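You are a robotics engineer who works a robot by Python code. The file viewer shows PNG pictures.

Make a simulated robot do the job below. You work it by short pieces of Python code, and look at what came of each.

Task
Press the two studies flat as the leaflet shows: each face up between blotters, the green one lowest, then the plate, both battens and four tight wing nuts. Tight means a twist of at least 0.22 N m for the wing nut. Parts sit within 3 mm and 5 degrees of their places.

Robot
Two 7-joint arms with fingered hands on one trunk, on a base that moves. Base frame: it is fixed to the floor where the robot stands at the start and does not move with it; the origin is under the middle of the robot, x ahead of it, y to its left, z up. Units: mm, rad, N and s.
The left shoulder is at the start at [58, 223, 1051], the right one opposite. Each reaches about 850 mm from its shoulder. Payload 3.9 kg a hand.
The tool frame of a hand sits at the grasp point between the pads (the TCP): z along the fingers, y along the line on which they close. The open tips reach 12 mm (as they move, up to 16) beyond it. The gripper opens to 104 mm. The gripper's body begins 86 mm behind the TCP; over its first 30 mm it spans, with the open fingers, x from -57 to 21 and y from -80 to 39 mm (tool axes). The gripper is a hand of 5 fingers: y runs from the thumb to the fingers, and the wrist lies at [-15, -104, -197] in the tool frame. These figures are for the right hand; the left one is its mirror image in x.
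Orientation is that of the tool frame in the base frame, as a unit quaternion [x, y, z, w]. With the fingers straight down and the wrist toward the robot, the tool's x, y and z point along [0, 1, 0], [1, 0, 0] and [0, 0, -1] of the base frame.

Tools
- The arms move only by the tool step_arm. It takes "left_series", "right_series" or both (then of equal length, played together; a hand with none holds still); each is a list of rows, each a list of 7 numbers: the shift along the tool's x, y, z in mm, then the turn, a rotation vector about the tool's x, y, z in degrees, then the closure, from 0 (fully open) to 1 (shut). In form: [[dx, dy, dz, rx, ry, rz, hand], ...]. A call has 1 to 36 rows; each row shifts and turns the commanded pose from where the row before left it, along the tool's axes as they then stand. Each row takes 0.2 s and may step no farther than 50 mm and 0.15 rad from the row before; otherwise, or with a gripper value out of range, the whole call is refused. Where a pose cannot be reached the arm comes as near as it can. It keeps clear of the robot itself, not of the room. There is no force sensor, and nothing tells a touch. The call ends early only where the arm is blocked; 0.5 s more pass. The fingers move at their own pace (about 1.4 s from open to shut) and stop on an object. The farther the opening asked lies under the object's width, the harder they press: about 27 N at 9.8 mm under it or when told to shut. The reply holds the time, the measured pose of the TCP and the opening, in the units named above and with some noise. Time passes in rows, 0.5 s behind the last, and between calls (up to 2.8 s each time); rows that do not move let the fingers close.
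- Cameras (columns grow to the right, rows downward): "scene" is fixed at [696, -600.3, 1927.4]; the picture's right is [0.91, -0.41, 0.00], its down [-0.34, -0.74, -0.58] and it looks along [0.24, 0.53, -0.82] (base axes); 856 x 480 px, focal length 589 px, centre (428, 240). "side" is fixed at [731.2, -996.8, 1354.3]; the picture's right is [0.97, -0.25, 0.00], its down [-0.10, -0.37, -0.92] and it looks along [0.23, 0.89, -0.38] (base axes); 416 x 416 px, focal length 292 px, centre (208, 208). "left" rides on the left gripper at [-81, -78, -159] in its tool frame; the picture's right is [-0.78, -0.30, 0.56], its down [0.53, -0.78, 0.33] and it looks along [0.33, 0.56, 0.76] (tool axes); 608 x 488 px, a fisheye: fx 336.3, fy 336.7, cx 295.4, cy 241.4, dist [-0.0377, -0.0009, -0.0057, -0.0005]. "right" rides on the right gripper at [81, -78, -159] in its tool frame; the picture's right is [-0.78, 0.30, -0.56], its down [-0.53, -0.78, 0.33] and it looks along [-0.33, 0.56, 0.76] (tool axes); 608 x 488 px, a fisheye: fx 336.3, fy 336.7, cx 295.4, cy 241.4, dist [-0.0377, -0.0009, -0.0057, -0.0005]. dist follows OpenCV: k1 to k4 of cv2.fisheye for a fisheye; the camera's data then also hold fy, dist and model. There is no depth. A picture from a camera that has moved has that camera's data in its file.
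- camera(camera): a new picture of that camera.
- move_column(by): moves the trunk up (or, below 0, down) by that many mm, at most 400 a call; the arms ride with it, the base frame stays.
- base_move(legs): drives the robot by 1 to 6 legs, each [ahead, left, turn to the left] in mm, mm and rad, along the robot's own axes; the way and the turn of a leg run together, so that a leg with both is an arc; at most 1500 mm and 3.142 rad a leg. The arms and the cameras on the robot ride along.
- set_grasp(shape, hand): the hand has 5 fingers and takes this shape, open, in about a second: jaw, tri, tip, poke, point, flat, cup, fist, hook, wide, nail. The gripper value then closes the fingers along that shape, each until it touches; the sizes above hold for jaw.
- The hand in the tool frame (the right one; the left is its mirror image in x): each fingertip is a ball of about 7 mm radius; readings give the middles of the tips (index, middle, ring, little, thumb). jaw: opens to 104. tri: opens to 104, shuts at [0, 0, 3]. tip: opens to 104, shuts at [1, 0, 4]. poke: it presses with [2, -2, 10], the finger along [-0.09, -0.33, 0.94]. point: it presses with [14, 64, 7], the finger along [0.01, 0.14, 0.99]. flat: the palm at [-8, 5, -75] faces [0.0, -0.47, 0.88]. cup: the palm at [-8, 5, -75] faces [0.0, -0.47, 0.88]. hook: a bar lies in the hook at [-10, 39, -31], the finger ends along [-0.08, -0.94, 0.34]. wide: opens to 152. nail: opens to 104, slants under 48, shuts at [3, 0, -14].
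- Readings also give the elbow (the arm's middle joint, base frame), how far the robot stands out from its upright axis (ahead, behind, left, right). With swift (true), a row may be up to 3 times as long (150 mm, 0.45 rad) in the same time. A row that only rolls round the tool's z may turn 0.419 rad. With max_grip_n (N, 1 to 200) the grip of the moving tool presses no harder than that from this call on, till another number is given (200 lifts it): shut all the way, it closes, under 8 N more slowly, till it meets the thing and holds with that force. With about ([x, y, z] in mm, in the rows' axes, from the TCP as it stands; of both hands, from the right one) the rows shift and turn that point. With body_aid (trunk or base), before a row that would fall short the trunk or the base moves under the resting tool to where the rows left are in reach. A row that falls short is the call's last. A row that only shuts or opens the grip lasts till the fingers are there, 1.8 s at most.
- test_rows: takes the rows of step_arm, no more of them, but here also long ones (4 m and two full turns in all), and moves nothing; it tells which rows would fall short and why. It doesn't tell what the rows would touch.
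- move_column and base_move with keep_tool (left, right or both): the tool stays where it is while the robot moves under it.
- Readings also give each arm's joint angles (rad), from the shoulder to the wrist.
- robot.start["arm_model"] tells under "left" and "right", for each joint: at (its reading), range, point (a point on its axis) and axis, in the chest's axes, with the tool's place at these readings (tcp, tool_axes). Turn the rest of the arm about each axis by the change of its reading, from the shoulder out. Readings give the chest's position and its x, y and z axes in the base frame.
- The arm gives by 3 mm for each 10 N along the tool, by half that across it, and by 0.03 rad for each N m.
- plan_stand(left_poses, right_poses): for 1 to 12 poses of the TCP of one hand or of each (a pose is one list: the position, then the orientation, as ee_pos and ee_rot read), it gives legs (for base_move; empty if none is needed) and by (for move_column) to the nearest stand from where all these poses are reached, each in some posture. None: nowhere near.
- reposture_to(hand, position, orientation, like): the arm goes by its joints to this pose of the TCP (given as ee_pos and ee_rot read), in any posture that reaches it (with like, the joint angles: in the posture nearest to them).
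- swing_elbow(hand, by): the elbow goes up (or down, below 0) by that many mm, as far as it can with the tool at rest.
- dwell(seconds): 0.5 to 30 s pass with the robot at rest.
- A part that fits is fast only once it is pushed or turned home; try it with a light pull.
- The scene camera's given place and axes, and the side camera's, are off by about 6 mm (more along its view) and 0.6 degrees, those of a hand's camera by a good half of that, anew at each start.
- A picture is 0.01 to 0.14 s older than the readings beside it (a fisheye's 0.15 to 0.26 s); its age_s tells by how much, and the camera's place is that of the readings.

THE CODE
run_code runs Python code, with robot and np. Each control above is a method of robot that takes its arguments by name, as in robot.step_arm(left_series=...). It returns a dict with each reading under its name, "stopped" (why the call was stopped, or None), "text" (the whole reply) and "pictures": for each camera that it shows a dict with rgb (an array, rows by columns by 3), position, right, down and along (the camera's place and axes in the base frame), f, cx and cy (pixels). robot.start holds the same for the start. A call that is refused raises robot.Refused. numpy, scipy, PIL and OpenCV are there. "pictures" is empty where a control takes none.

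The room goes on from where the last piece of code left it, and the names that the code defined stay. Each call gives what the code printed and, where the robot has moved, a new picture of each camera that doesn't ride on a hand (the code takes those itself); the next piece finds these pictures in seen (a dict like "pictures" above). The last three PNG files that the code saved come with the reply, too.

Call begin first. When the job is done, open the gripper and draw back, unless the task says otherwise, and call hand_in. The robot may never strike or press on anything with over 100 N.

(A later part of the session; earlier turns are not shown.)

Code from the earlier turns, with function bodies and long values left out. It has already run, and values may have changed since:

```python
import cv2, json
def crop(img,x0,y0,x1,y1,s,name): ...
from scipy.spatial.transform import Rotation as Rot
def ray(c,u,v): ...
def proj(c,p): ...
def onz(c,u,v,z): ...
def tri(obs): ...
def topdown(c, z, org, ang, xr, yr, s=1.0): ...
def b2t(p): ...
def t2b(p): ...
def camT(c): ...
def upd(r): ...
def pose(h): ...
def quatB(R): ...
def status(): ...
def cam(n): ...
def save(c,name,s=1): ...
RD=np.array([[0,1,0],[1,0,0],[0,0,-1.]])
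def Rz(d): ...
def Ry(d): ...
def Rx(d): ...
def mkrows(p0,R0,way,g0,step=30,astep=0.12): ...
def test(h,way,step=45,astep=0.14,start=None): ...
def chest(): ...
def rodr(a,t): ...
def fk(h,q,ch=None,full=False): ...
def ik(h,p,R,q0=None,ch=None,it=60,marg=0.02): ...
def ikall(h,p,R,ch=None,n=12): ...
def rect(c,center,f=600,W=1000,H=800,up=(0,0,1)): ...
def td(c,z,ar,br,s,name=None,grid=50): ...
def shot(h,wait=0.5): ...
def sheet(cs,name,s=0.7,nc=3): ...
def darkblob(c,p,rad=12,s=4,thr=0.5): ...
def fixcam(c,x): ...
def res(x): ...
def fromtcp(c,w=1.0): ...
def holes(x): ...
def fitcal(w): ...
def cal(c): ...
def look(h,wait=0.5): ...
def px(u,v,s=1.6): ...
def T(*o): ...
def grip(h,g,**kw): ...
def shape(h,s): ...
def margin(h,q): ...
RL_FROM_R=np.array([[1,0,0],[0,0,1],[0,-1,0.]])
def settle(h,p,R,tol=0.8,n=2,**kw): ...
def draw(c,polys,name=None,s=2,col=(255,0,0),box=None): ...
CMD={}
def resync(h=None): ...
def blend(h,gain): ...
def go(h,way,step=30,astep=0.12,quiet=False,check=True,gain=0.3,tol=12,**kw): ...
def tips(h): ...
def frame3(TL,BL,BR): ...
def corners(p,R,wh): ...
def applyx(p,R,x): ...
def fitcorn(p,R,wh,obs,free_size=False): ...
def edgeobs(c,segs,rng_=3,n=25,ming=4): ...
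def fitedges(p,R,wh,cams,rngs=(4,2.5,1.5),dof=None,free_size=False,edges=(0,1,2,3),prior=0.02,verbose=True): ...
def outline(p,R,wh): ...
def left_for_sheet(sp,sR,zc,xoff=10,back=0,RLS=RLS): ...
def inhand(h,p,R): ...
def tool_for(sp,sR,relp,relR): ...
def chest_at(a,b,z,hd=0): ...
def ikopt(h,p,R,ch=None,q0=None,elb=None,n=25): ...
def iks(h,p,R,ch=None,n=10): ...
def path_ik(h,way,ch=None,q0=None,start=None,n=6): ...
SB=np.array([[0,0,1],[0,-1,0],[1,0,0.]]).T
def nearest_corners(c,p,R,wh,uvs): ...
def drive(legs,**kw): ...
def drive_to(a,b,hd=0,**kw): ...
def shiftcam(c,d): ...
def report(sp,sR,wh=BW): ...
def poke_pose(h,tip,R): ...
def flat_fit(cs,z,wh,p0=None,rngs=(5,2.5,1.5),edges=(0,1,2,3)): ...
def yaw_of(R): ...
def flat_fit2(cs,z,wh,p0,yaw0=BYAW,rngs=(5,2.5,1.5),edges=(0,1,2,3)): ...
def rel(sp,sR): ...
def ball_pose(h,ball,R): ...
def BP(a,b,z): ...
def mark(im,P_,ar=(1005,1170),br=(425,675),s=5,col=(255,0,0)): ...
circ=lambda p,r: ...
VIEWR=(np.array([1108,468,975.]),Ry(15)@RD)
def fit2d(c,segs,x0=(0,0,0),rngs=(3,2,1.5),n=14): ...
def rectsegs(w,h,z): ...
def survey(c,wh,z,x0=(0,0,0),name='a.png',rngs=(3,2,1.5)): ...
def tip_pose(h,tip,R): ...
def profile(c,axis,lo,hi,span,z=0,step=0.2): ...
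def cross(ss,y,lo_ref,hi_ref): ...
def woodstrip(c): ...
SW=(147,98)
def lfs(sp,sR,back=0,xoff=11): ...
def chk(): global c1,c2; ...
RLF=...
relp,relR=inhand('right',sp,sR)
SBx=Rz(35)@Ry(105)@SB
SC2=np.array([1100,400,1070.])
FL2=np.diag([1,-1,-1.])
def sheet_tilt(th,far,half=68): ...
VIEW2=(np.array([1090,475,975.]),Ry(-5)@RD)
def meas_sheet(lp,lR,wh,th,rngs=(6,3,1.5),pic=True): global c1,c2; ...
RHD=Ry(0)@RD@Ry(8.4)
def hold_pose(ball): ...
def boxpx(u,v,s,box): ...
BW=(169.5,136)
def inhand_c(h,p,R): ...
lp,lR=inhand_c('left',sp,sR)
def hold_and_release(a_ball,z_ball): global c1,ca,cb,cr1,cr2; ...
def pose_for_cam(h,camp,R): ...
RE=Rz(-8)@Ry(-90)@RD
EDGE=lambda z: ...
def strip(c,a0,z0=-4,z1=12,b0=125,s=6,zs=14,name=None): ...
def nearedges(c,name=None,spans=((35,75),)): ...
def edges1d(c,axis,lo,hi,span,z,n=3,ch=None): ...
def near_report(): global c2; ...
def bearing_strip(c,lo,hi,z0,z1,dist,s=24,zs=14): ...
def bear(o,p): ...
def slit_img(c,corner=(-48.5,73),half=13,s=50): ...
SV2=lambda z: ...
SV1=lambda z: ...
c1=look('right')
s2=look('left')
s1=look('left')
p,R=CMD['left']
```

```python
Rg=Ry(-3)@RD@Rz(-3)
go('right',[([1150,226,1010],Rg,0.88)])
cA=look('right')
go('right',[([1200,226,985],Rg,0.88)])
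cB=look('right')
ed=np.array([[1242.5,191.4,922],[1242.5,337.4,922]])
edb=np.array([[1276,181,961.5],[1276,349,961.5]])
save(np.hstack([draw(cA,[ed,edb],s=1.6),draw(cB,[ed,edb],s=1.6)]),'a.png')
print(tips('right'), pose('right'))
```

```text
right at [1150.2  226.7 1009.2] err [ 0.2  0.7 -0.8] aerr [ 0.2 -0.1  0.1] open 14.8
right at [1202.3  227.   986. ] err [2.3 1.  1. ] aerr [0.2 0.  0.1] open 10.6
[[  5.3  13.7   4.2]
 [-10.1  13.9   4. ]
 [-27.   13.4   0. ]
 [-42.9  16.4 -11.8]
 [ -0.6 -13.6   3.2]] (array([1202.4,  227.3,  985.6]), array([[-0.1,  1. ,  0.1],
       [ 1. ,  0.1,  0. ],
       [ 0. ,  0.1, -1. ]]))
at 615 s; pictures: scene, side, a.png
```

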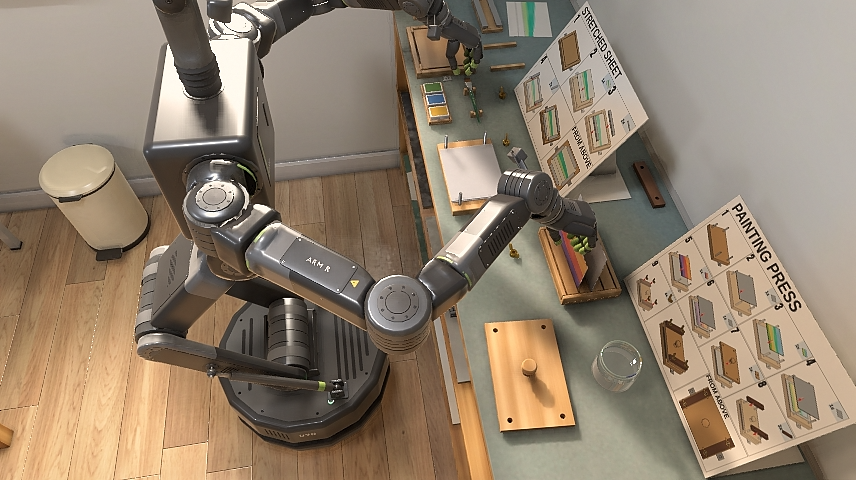

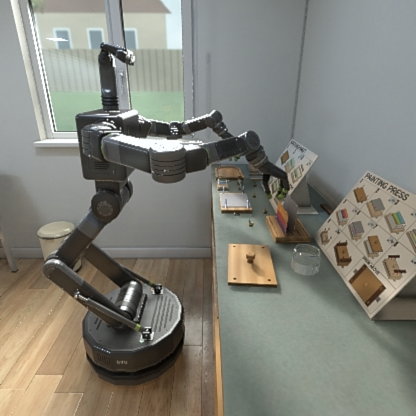

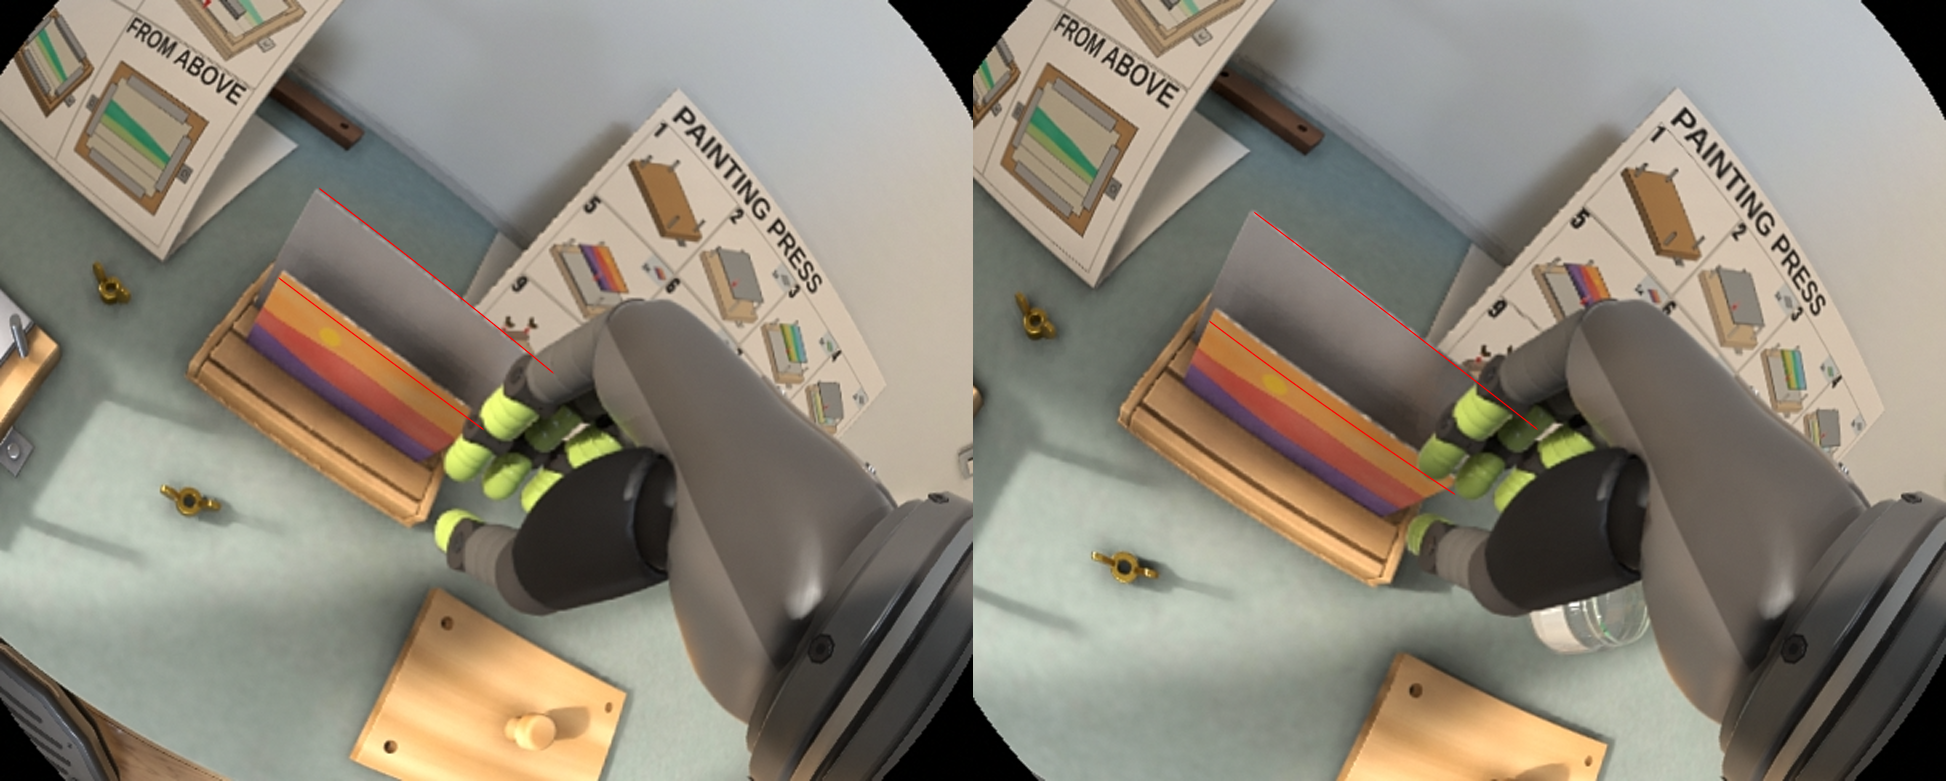

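```python
print(T((cA,281,270),(cB,243,310)))
print(T((cA,319,188),(cB,282,211)))
for c,uv in [(cA,(281,270)),(cB,(243,310)),(cA,(470,412)),(cB,(450,468))]:
    print(onz(c,*px(*uv),922))
save(np.hstack([td(cA,922,(1200,1300),(170,360),5),td(cB,922,(1200,1300),(170,360),5)]),'a.png')
print(SW,BW)
```

```text
(array([1257. ,  340.5,  909.8]), [0.5, 0.5])
(array([1281.5,  350.2,  956.5]), [0.0, 0.0])
[1247.7  339.2  922. ]
[1249.4  338.2  922. ]
[1247.  203.  922.]
[1244.9  212.6  922. ]
(147, 98) (169.5, 136)
at 615 s; pictures: a.png
```

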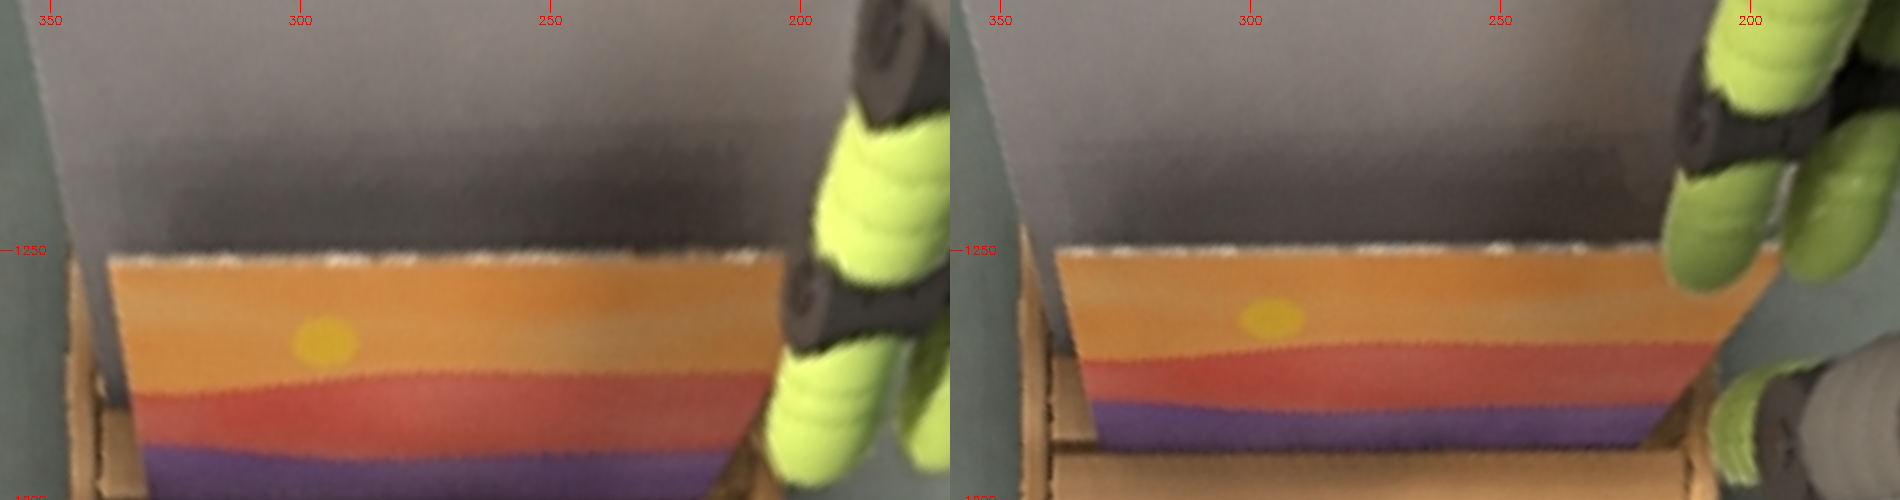

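```python
go('right',[([1230,226,1015],Rg),([1300,235,1015],Rg)])
cC=look('right')
print(cC['position'])
save(np.vstack([td(cC,922,(1200,1300),(170,360),5),td(cC,961.5,(1230,1330),(170,360),5)]),'a.png')
save(draw(cC,[ed,edb],s=1.6),'b.png')
```

```text
right at [1300.4  238.  1014.8] err [ 0.4  3.  -0.2] aerr [ 0.3 -0.1  0.1] open 10.6
[1214.5  316.6 1165.2]
at 618 s; pictures: scene, side, a.png, b.png
```

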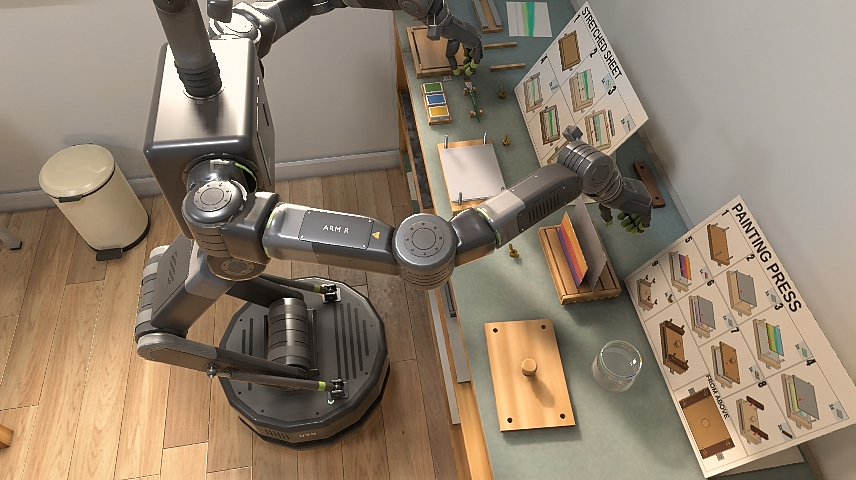

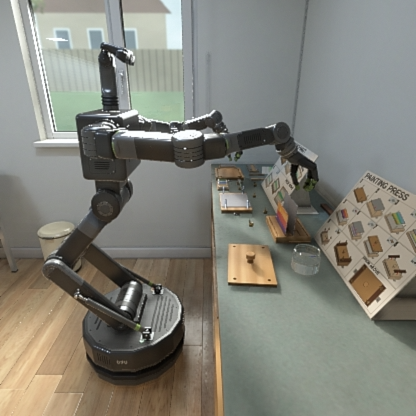

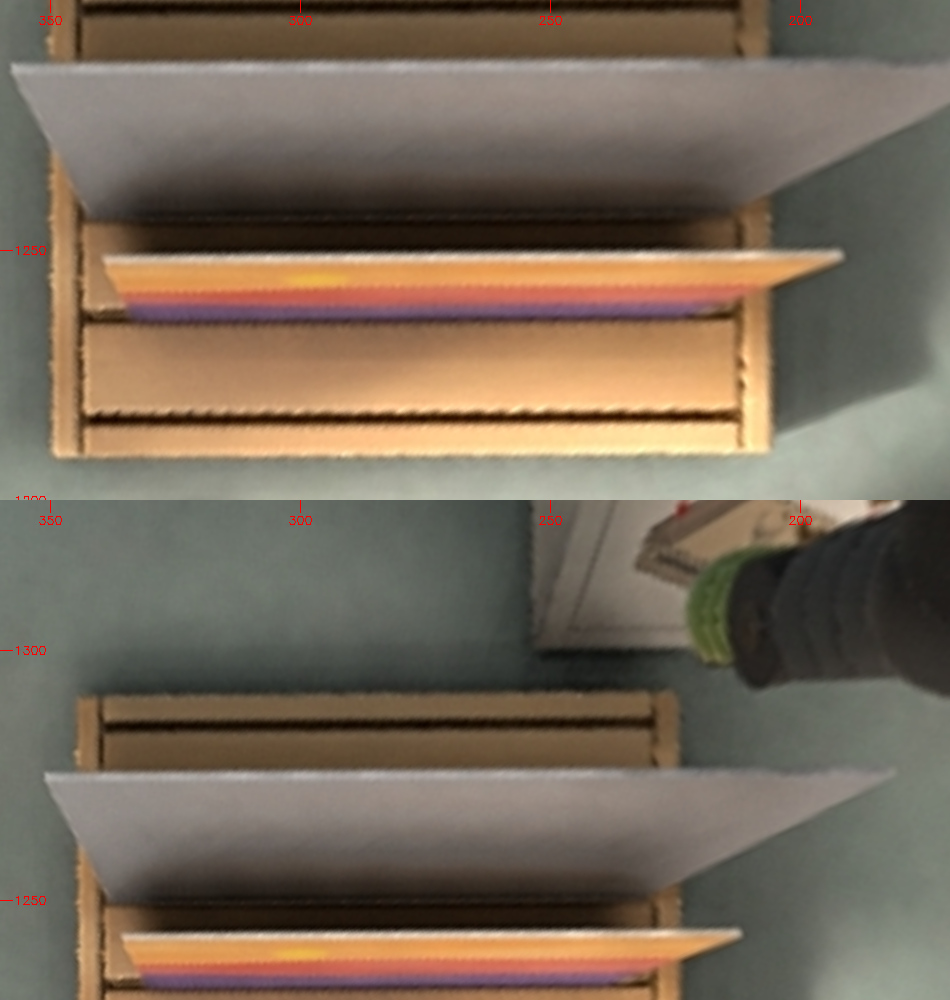

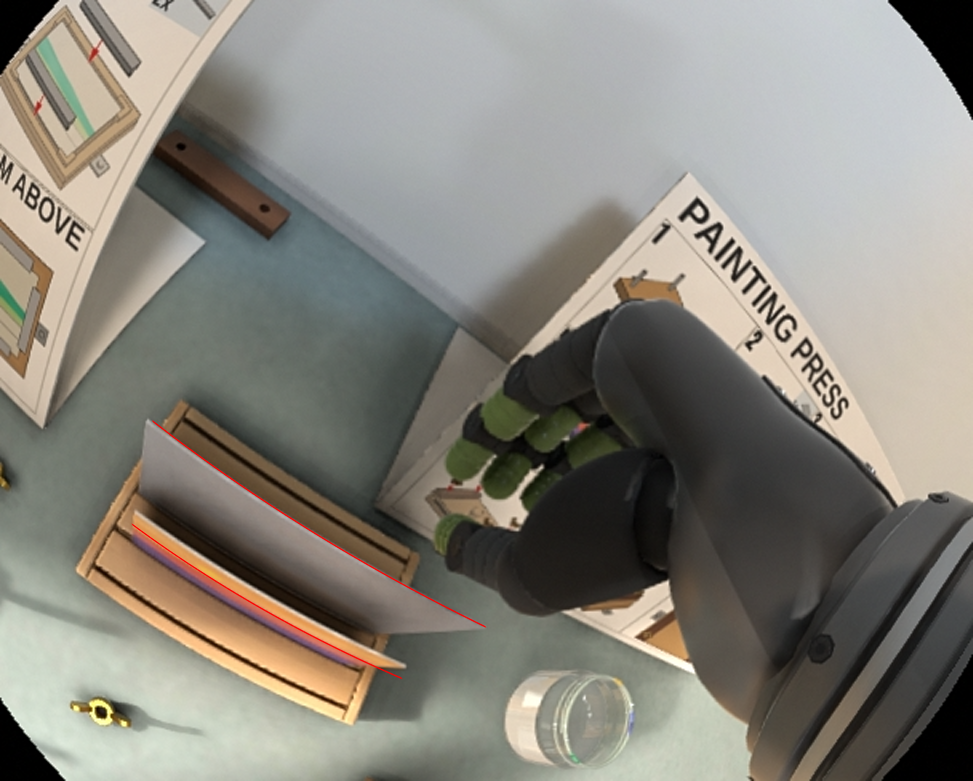

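```python
def toolplane(c,h,x0,yr,zr,s,PR=None):
    p,R=PR if PR is not None else pose(h)
    yy,zz=np.meshgrid(np.arange(yr[0],yr[1],1/s),np.arange(zr[0],zr[1],1/s))
    G=p+np.stack([np.full_like(yy,x0),yy,zz],-1)@R.T
    uv=proj(c,G).astype(np.float32)
    im=cv2.remap(np.asarray(c['rgb']),uv[...,0],uv[...,1],cv2.INTER_CUBIC).copy()
    for y in range(int(np.ceil(yr[0]/10)*10),yr[1],10):
        x=int((y-yr[0])*s); cv2.line(im,(x,0),(x,im.shape[0]),(255,0,0) if y%50==0 else (120,120,255),1); cv2.putText(im,str(y),(x+2,12),0,0.4,(255,0,0),1)
    for z in range(int(np.ceil(zr[0]/10)*10),zr[1],10):
        y=int((z-zr[0])*s); cv2.line(im,(0,y),(im.shape[1],y),(255,0,0) if z%50==0 else (120,120,255),1); cv2.putText(im,str(z),(2,y-2),0,0.4,(255,0,0),1)
    return im
go('right',[([1200,235,1015],Rg)])
cD=look('right')
save(toolplane(cD,'right',5.5,(-50,80),(-110,30),6),'a.png')
```

```text
right at [1200.   234.7 1015. ] err [-0.  -0.3 -0. ] aerr [ 0.2 -0.3 -0. ] open 10.6
at 619 s; pictures: scene, side, a.png
```

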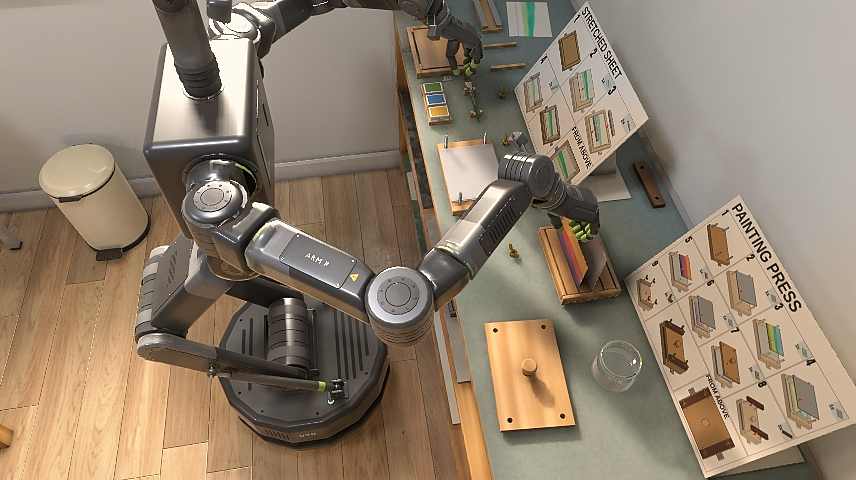

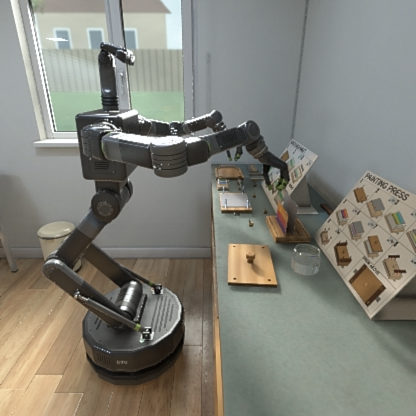

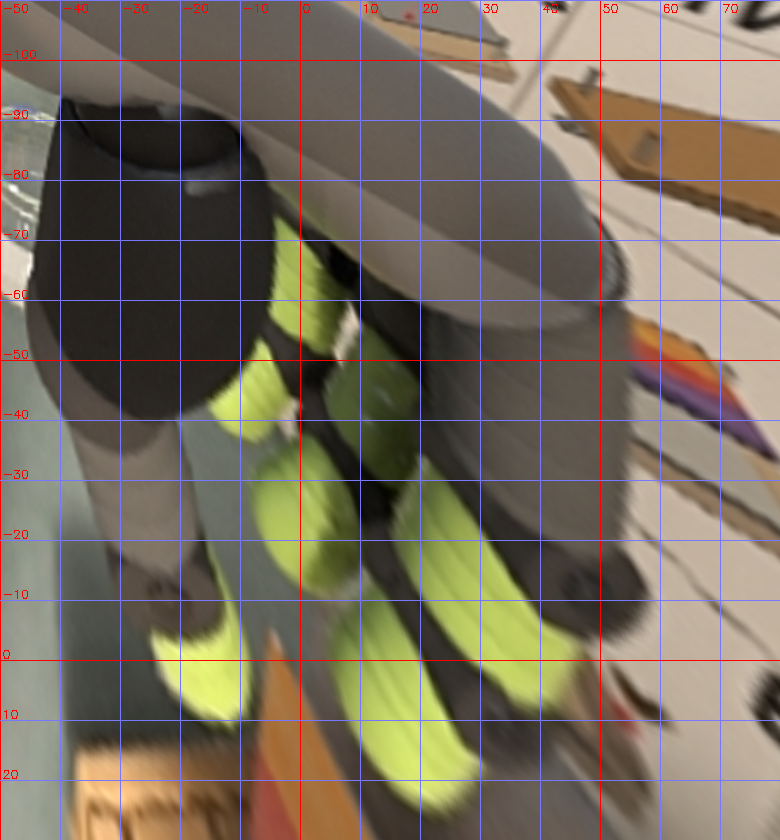

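```python
R30=Ry(-30)@RD@Rz(-3)
go('right',[([1235,226,985],R30),([1243,226,950],R30)])
go('right',[([1247,226,935],R30)],step=8)
cA=look('right')
go('right',[([1247,226,915],R30)],step=5,gain=0)
cB=look('right')
ed=np.array([[1248.7,191.5,922],[1248.7,339,922]])
save(np.hstack([draw(cA,[ed,edb],s=2.5,box=(100,150,450,420)),draw(cB,[ed,edb],s=2.5,box=(100,150,450,420))]),'a.png')
```

```text
Traceback (most recent call last):
  File "code101", line 2, in <module>
    go('right',[([1235,226,985],R30),([1243,226,950],R30)])
    ~~^^^^^^^^^^^^^^^^^^^^^^^^^^^^^^^^^^^^^^^^^^^^^^^^^^^^^
  File "code31", line 20, in go
    raise RuntimeError('not moved: '+t.split('\n')[0])
RuntimeError: not moved: right hand would fall short: row 6 (row 6: joint 5 at its end (1 is at the shoulder); short by 13.0 mm and 0.0 rad; another posture of the arm reaches the last pose; with body_aid the robot looks for a place from which the rows are in reach)
at 619 s; pictures: scene, side
```

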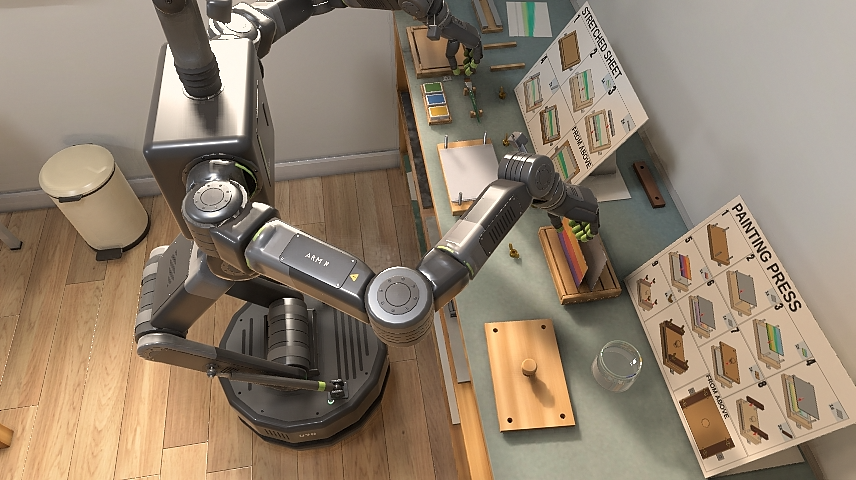

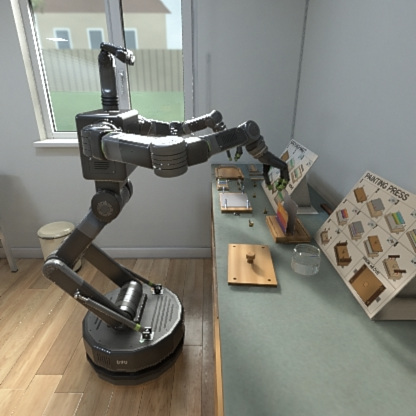

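```python
am=robot.start['arm_model']
for h in ('left','right'):
    print(h,[j['range'] for j in am[h]['joints']] if 'joints' in am[h] else am[h])
status()
```

```text
left {'at': [1.70205, 0.79081, -0.8121, 2.18777, 1.30132, -2.01149, 1.15646], 'range': [[-1.15192, 2.96706], [-0.40143, 2.56563], [-2.56563, 2.56563], [0.03491, 2.51327], [-2.86234, 2.86234], [-2.00713, 2.00713], [-3.00197, 3.00197]], 'point': [[37.9, 153.6, 0.4], [37.9, 223.1, 0.4], [106.4, 293.0, 9.5], [274.7, 445.8, 46.0], [285.0, 371.4, 110.2], [272.6, 201.2, 224.9], [312.6, 201.2, 187.2]], 'axis': [[0.0, -1.0, 0.0], [-0.1328, 0.0, 0.9911], [-0.697, -0.711, -0.0933], [0.5812, -0.4839, -0.6543], [0.0606, 0.8276, -0.5581], [-0.6276, -0.4032, -0.666], [-0.7279, 0.0002, 0.6857]], 'slides': [False, False, False, False, False, False, False], 'tcp': [408.8, 186.2, 48.1], 'tool_axes': [[-0.0002, 1.0, -0.0006], [0.9857, 0.0003, 0.1686], [0.1686, -0.0005, -0.9857]]}
right {'at': [1.65161, 0.7772, -0.79116, 2.01847, -1.95634, 1.95651, -2.17782], 'range': [[-1.15192, 2.96706], [-0.40143, 2.56563], [-2.56563, 2.56563], [0.03491, 2.51327], [-2.86234, 2.86234], [-2.00713, 2.00713], [-3.00197, 3.00197]], 'point': [[37.9, -153.5, 0.4], [37.9, -223.0, 0.4], [107.8, -291.9, 6.2], [279.5, -442.6, 34.5], [304.6, -377.3, 104.2], [322.7, -220.8, 236.5], [362.8, -220.8, 198.8]], 'axis': [[0.0, -1.0, 0.0], [0.0826, 0.0, -0.9966], [0.7105, -0.7013, 0.0589], [-0.55, -0.5012, 0.6681], [0.0881, 0.7606, 0.6432], [-0.5627, 0.5708, -0.598], [0.7284, 0.0003, -0.6851]], 'slides': [False, False, False, False, False, False, False], 'tcp': [459.1, -205.8, 59.8], 'tool_axes': [[0.0001, 1.0, 0.0005], [0.9855, -0.0002, 0.1694], [0.1694, 0.0005, -0.9855]]}
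t 619.3 robotT [569.5 440.6] hd 0.005 chest [ 554.6  441.8 1181. ] pitch 2.1 travel [-295.0, 96.0]
left [1091.9  740.1  999.3] y [1.0, -0.003, -0.002] z [-0.002, 0.001, -1.0] open 10.6 jaw q [1.16, 1.04, -0.94, 1.88, 1.0, -1.38, 0.72] elb [ 759.1  939.4 1113.6]
right [1200.2  235.1 1015.3] y [0.997, 0.054, 0.054] z [0.053, 0.006, -0.999] open 10.6 jaw q [1.57, 0.71, -1.43, 1.48, -2.09, 1.16, -2.35] elb [ 854.9   17.2 1171.5]
at 619 s; pictures: none, as the robot has not moved
```

```python
for th in (20,25,30):
  for roll in (0,-15,15):
    R_=Rx(roll)@Ry(-th)@RD@Rz(-3)
    print(th,roll,[ (np.round(q,2).tolist(),round(margin('right',q),2)) for q in iks('right',[1247,226,915],R_)])
path_ik('right',[([1235,226,985],R30),([1247,226,915],R30)])
test('right',[([1235,226,985],Ry(-20)@RD@Rz(-3)),([1247,226,915],Ry(-25)@RD@Rz(-3))],start=CMD['right']);
```

```text
20 0 [([1.41, 0.71, -1.62, 1.43, -2.62, 0.74, -1.96], 0.24), ([0.78, 0.39, -0.47, 1.43, 0.28, -1.02, 0.38], 0.79), ([1.15, 0.68, -1.21, 1.43, 0.47, -0.84, 0.92], 1.08)]
20 -15 [([1.54, 0.61, -1.84, 1.42, -2.67, 0.89, -1.95], 0.2), ([0.85, 0.39, -0.65, 1.42, 0.12, -1.11, 0.4], 0.8), ([0.72, -0.27, 0.27, 1.42, 2.82, 1.03, 2.7], 0.04)]
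20 15 [([1.25, 0.76, -1.4, 1.4, -2.51, 0.58, -2.01], 0.35), ([1.83, -0.37, 2.4, 1.4, -0.58, -0.81, -1.72], 0.03), ([0.99, 0.69, -0.97, 1.4, 0.62, -0.71, 0.83], 1.09)]
25 0 [([1.29, 0.73, -1.49, 1.47, -2.81, 0.75, -1.91], 0.06), ([0.84, 0.55, -0.74, 1.47, 0.27, -0.88, 0.67], 0.95)]
25 -15 [([1.49, 0.64, -1.81, 1.47, -2.83, 0.89, -1.87], 0.03), ([0.85, 0.48, -0.76, 1.47, 0.09, -1.02, 0.53], 0.88)]
25 15 [([1.07, 0.75, -1.17, 1.44, -2.71, 0.61, -2.0], 0.15), ([1.86, -0.34, 2.51, 1.44, 2.72, 0.82, 1.2], 0.05), ([0.68, 0.4, -0.35, 1.44, 0.42, -0.84, 0.42], 0.8), ([1.07, 0.75, -1.18, 1.44, 0.43, -0.61, 1.15], 1.07)]
30 0 [([1.09, 0.72, -1.24, 1.5, 0.16, -0.76, 1.17], 1.01)]
30 -15 [([0.88, 0.55, -0.89, 1.5, 0.03, -0.93, 0.7], 0.95)]
30 15 [([0.79, 0.63, -0.75, 1.48, -2.84, 0.65, -2.23], 0.02), ([0.63, 0.4, -0.36, 1.48, 0.33, -0.74, 0.49], 0.8)]
   [1235.  226.  985.] [1.41, 0.81, -1.53, 1.64, -2.82, 0.83, -1.86] m 0.05 elb [ 829.6   -3.8 1134.6] wr [1046.7  205.5 1104.1]
  fail at 0.3333333333333333 [1247, 226, 915] [1.35, 0.8, -1.48, 1.62, -2.84, 0.82, -1.88]
every row is in reach
right fingertips at the last pose, as now bent (base frame): [[1276.0, -104.0, 917.0], [1274.0, -121.0, 918.0], [1268.0, -136.0, 922.0], [1262.0, -150.0, 934.0], [1251.0, -105.0, 907.0]]
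at 619 s; pictures: scene, side
```

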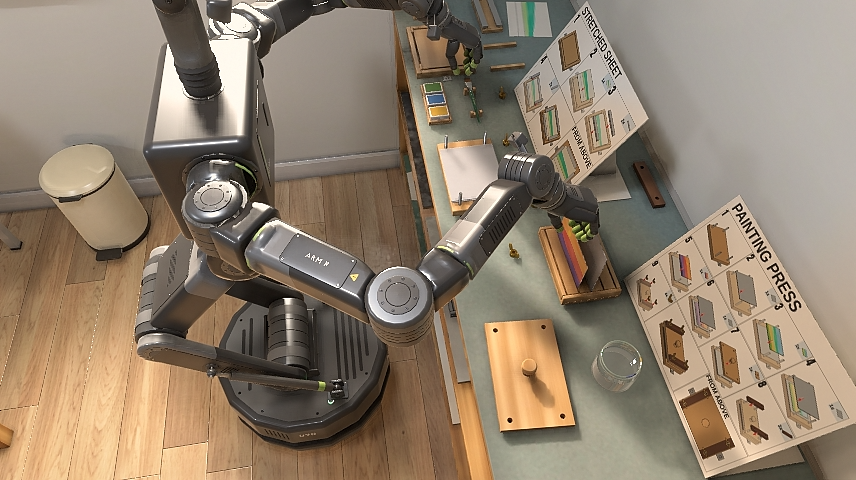

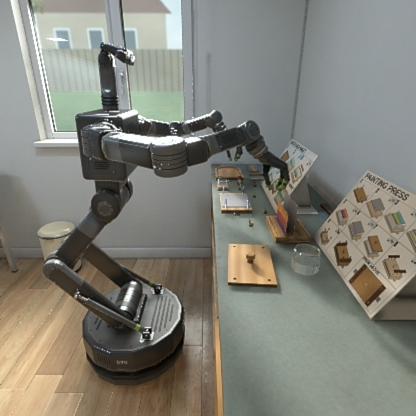

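```python
R25=Ry(-25)@RD@Rz(-3)
go('right',[([1235,226,985],Ry(-20)@RD@Rz(-3)),([1243,226,950],Ry(-24)@RD@Rz(-3))])
go('right',[([1245,226,935],R25)],step=8)
cA=look('right')
go('right',[([1245,226,915],R25)],step=5,gain=0)
cB=look('right')
ed=np.array([[1248.7,191.5,922],[1248.7,339,922]])
save(np.hstack([draw(cA,[ed,edb],s=2.5,box=(100,150,450,420)),draw(cB,[ed,edb],s=2.5,box=(100,150,450,420))]),'a.png')
```

```text
right at [1241.6  226.   949.6] err [-1.4 -0.  -0.4] aerr [-0.1  0.  -0. ] open 10.6
right at [1244.2  226.   935.7] err [-0.8 -0.   0.7] aerr [-0.3 -0.2  0.1] open 10.6
right at [1244.2  227.7  916.6] err [-0.8  1.7  1.6] aerr [-0.3 -0.2  0.1] open 11.6
at 624 s; pictures: scene, side, a.png
```

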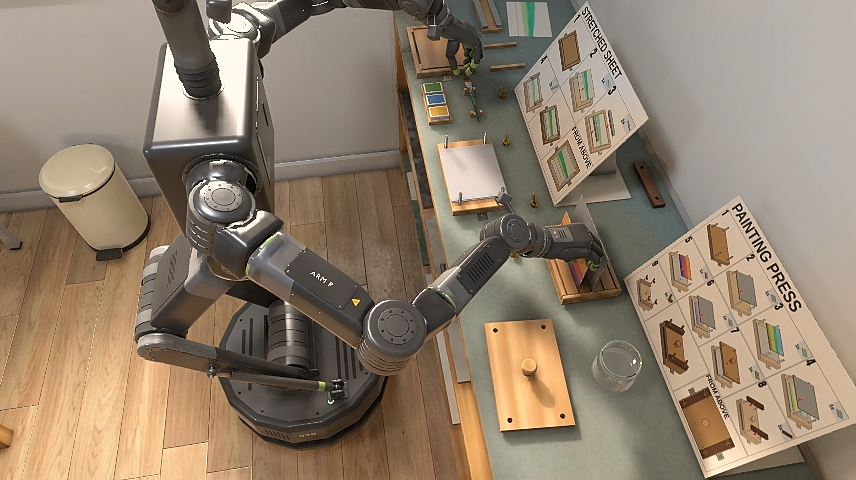

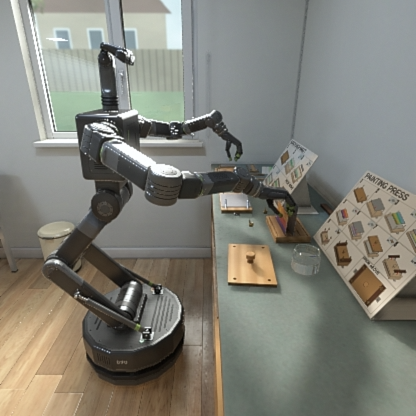

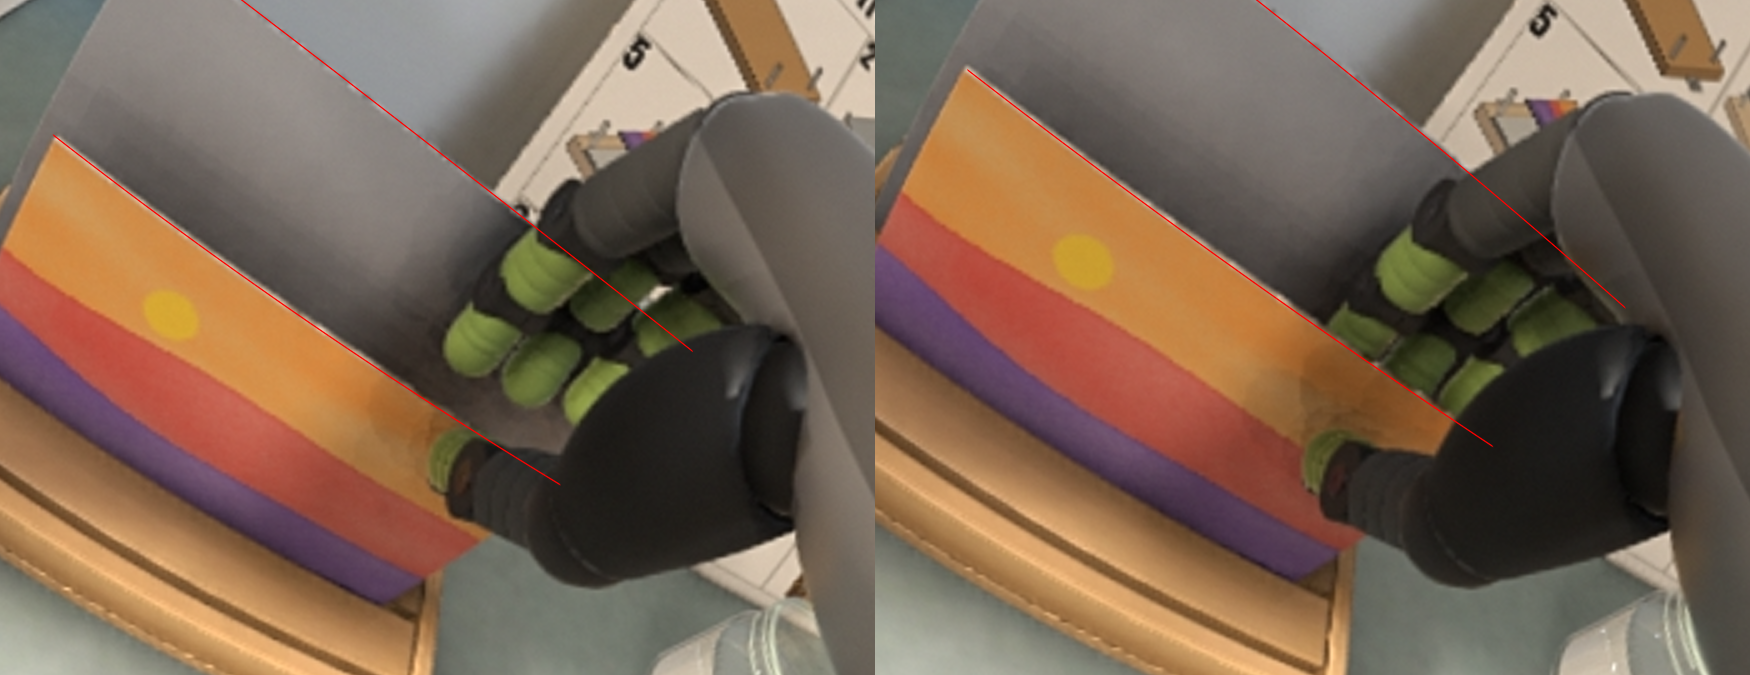

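```python
R17=Ry(-17)@RD@Rz(-3)
go('right',[([1240,226,915],R25,None,3),([1240,226,914.5],R17,None,4)],gain=0)
r=grip('right',1.0,max_grip_n=10); print(r['right_opening'])
cA=look('right')
go('right',[([1240,226,935],R17)],step=5,gain=0)
cB=look('right')
save(np.hstack([draw(cA,[ed,edb],s=2,box=(0,100,450,450)),draw(cB,[ed,edb],s=2,box=(0,100,450,450))]),'a.png')
```

```text
right at [1239.3  224.6  915.4] err [-0.7 -1.4  0.9] aerr [ 0.1 -0.3  0. ] open 11.3
0.2
right at [1239.3  226.1  935.8] err [-0.7  0.1  0.8] aerr [ 0.1  0.2 -0.3] open 0.2
at 629 s; pictures: scene, side, a.png
```

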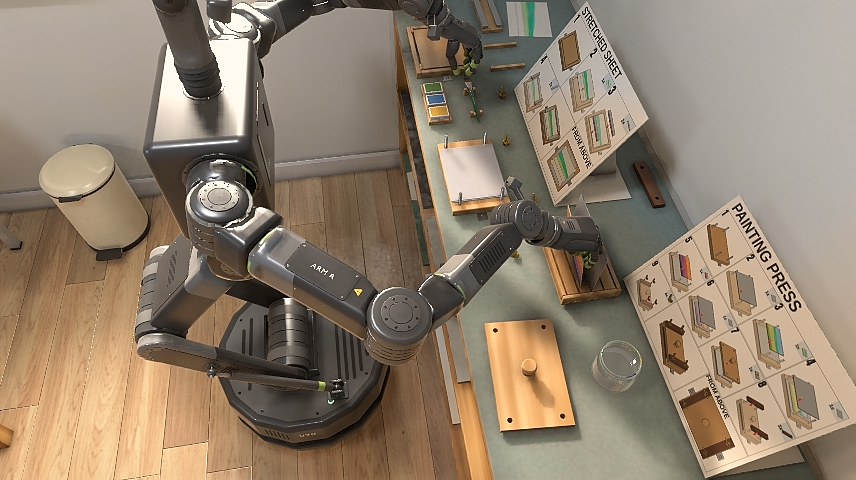

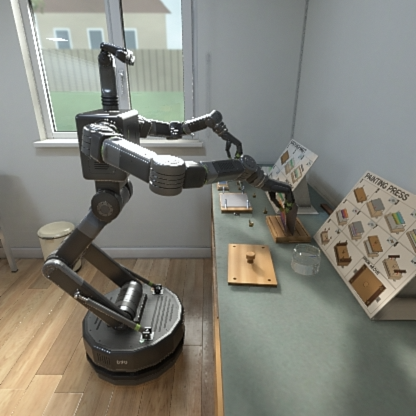

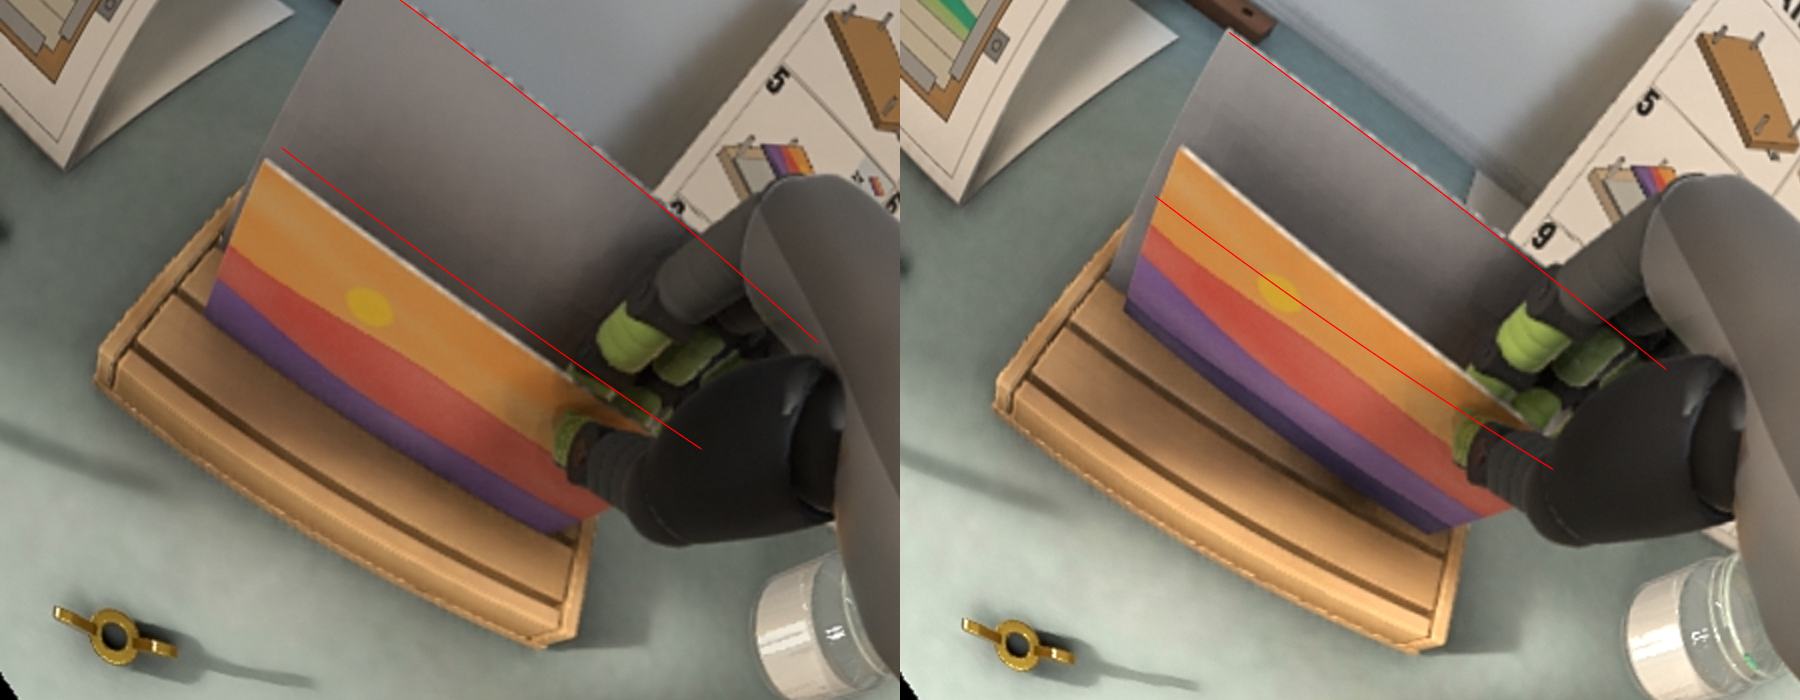

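```python
go('right',[([1228,226,950],R17),([1200,226,1000],Ry(-8)@RD@Rz(-3)),([1170,230,1050],Rg)],step=15)
c=look('right')
p,R=pose('right')
relp0=np.array([37,0,44.]); relR0=Rg.T@Ry(-3)@SB
sp,sR=p+R@relp0,R@relR0
save(draw(c,[outline(sp,sR,SW)],s=1.6),'a.png')
```

```text
right at [1168.6  230.  1050.1] err [-1.4  0.   0.1] aerr [ 0.1 -0.  -0.1] open 0.2
at 632 s; pictures: scene, side, a.png
```

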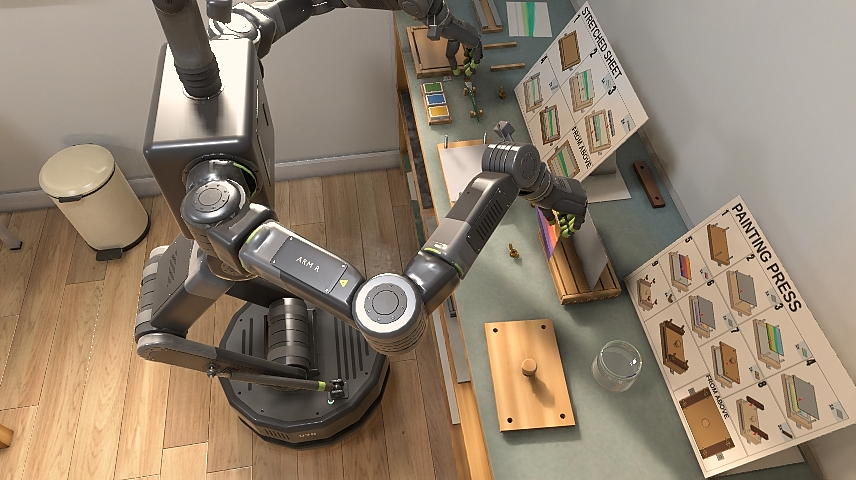

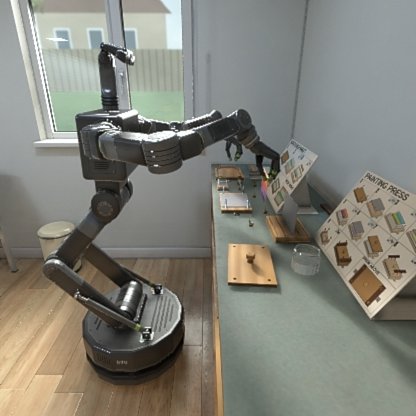

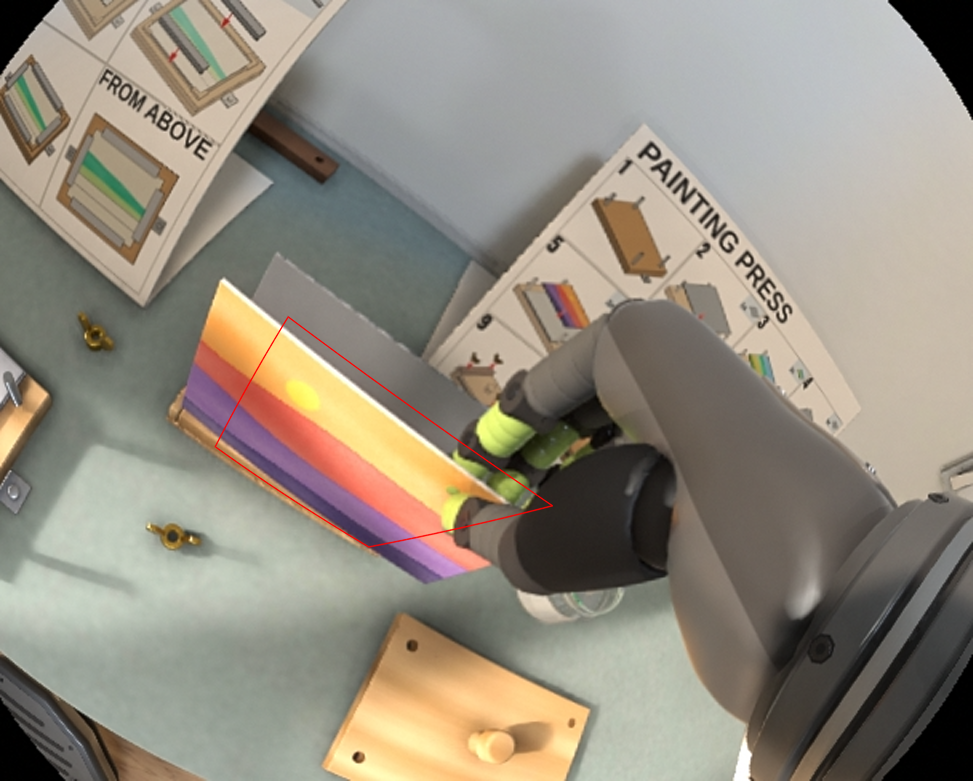

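```python
print(relp,np.round(relR,3))
sp,sR=p+R@relp0,R@RLF
obs=nearest_corners(c,sp,sR,SW,[(221,279),(183,404),(425,583)]); print([o[1] for o in obs])
sp2,sR2=fitcorn(sp,sR,SW,obs)
sp2,sR2,_=fitedges(sp2,sR2,SW,[c],rngs=(3,2,1.5))
relp,relR=inhand('right',sp2,sR2); print(relp,np.degrees(Rot.from_matrix(RLF.T@relR).as_rotvec()))
print('TCP in sheet',sR2.T@(p-sp2), 'tips in sheet',np.round((p+tips('right')@R.T-sp2)@sR2,1))
save(draw(c,[outline(sp2,sR2,SW)],s=2.5,box=(80,140,400,400)),'a.png')
```

```text
[36.5  1.3 45.9] [[ 1.   0.1 -0.1]
 [ 0.1  0.   1. ]
 [ 0.1 -1.   0. ]]
[0, 3, 2]
corner rms 0.0 size [147.  98.]
inliers per edge [[22, 12, 24, 24]] med 0.07 size [147.  98.]
[38.1 -0.  39.6] [ 7.2 -7.1 -1.7]
TCP in sheet [-39.3  38.4  -0.1] tips in sheet [[-32.3  35.2   5.3]
 [-49.5  36.    5.8]
 [-65.6  39.3   7.2]
 [-81.   50.4   6.1]
 [-39.7  34.4  -5.7]]
at 632 s; pictures: a.png
```

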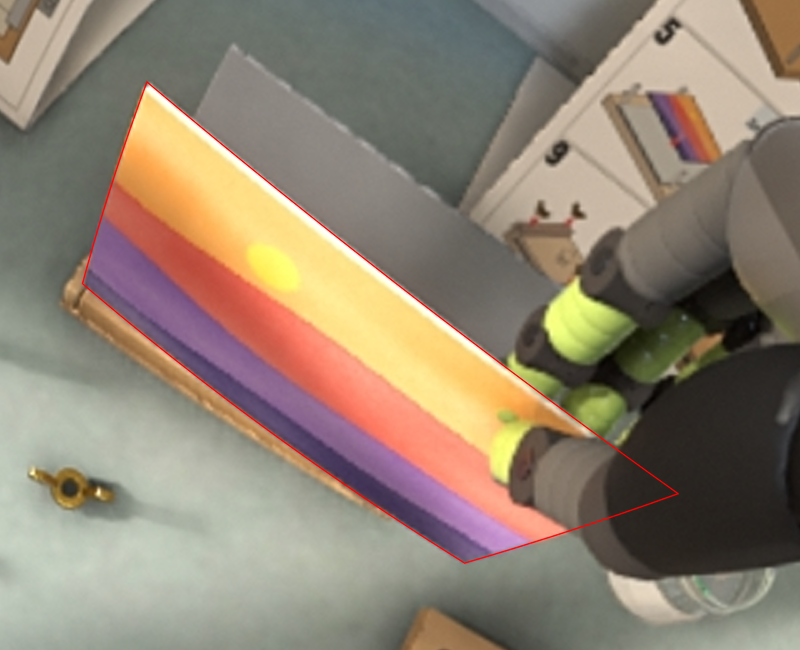

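```python
print(SC2,np.round(SBx-Rz(35)@Ry(105)@SB,3))
def leftpinch(sp,sR,back=0):
    Rl=sR@RLF@Rz(6); pl=sp+sR@np.array([1,-42,0.75])-Rl@np.array([0,-1,0]); return pl-back*Rl[:,2],Rl
pl,Rl=leftpinch(np.array(SC2,float),SBx,70); print(pl,np.round(Rl,2))
w1=tool_for(np.array(SC2,float),Ry(20)@SB,relp,relR); w2=tool_for(np.array(SC2,float),SBx,relp,relR); print(w1,w2)
path_ik('right',[w1,w2]); path_ik('left',[([1080,600,1070],Rz(-10)@Ry(-85)@RD),(pl,Rl)])
test('right',[w1,w2],start=CMD['right']); test('left',[([1080,600,1070],Rz(-10)@Ry(-85)@RD),(pl,Rl)],start=CMD['left']);
```

```text
[1100.  400. 1070.] [[0. 0. 0.]
 [0. 0. 0.]
 [0. 0. 0.]]
[1036.5  492.3 1070. ] [[ 0.8  0.1  0.6]
 [ 0.6  0.1 -0.8]
 [-0.2  1.   0. ]]
(array([1086.5,  361.6, 1033.1]), array([[ 0.2,  1. ,  0.1],
       [-0. , -0.1,  1. ],
       [ 1. , -0.2, -0. ]])) (array([1091. ,  346.8, 1080.3]), array([[ 0.8, -0. , -0.6],
       [ 0.5, -0.2,  0.8],
       [-0.1, -1. , -0.1]]))
   [1086.5  361.6 1033.1] [0.68, 0.88, -0.83, 1.94, -2.09, 0.27, -1.4] m 0.58 elb [ 735.9  -25.9 1012.3] wr [ 956.7  179.5 1043.1]
   [1091.   346.8 1080.3] [1.7, 0.39, -1.68, 0.73, -0.69, 1.84, -1.64] m 0.16 elb [ 903.   113.3 1205.4] wr [1194.2  196.9 1210.4]
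   [1080.  600. 1070.] [0.35, 0.75, -0.75, 2.1, -1.44, -0.78, 1.94] m 0.41 elb [683.2 878.  948. ] wr [880.1 650.4 983.2]
   [1036.5  492.3 1070. ] [1.22, 0.87, -1.82, 1.92, -1.71, -1.08, 2.98] m 0.02 elb [ 801.   900.8 1089.9] wr [921.9 652.8 964.5]
every row is in reach
right fingertips at the last pose, as now bent (base frame): [[1148.0, 54.0, 1073.0], [1133.0, 48.0, 1077.0], [1119.0, 41.0, 1080.0], [1108.0, 24.0, 1085.0], [1144.0, 53.0, 1086.0]]
every row is in reach
left fingertips at the last pose, as now bent (base frame): [[1127.0, 200.0, 1083.0], [1143.0, 206.0, 1081.0], [1156.0, 215.0, 1078.0], [1166.0, 231.0, 1079.0], [1128.0, 202.0, 1057.0]]
at 632 s; pictures: scene, side
```

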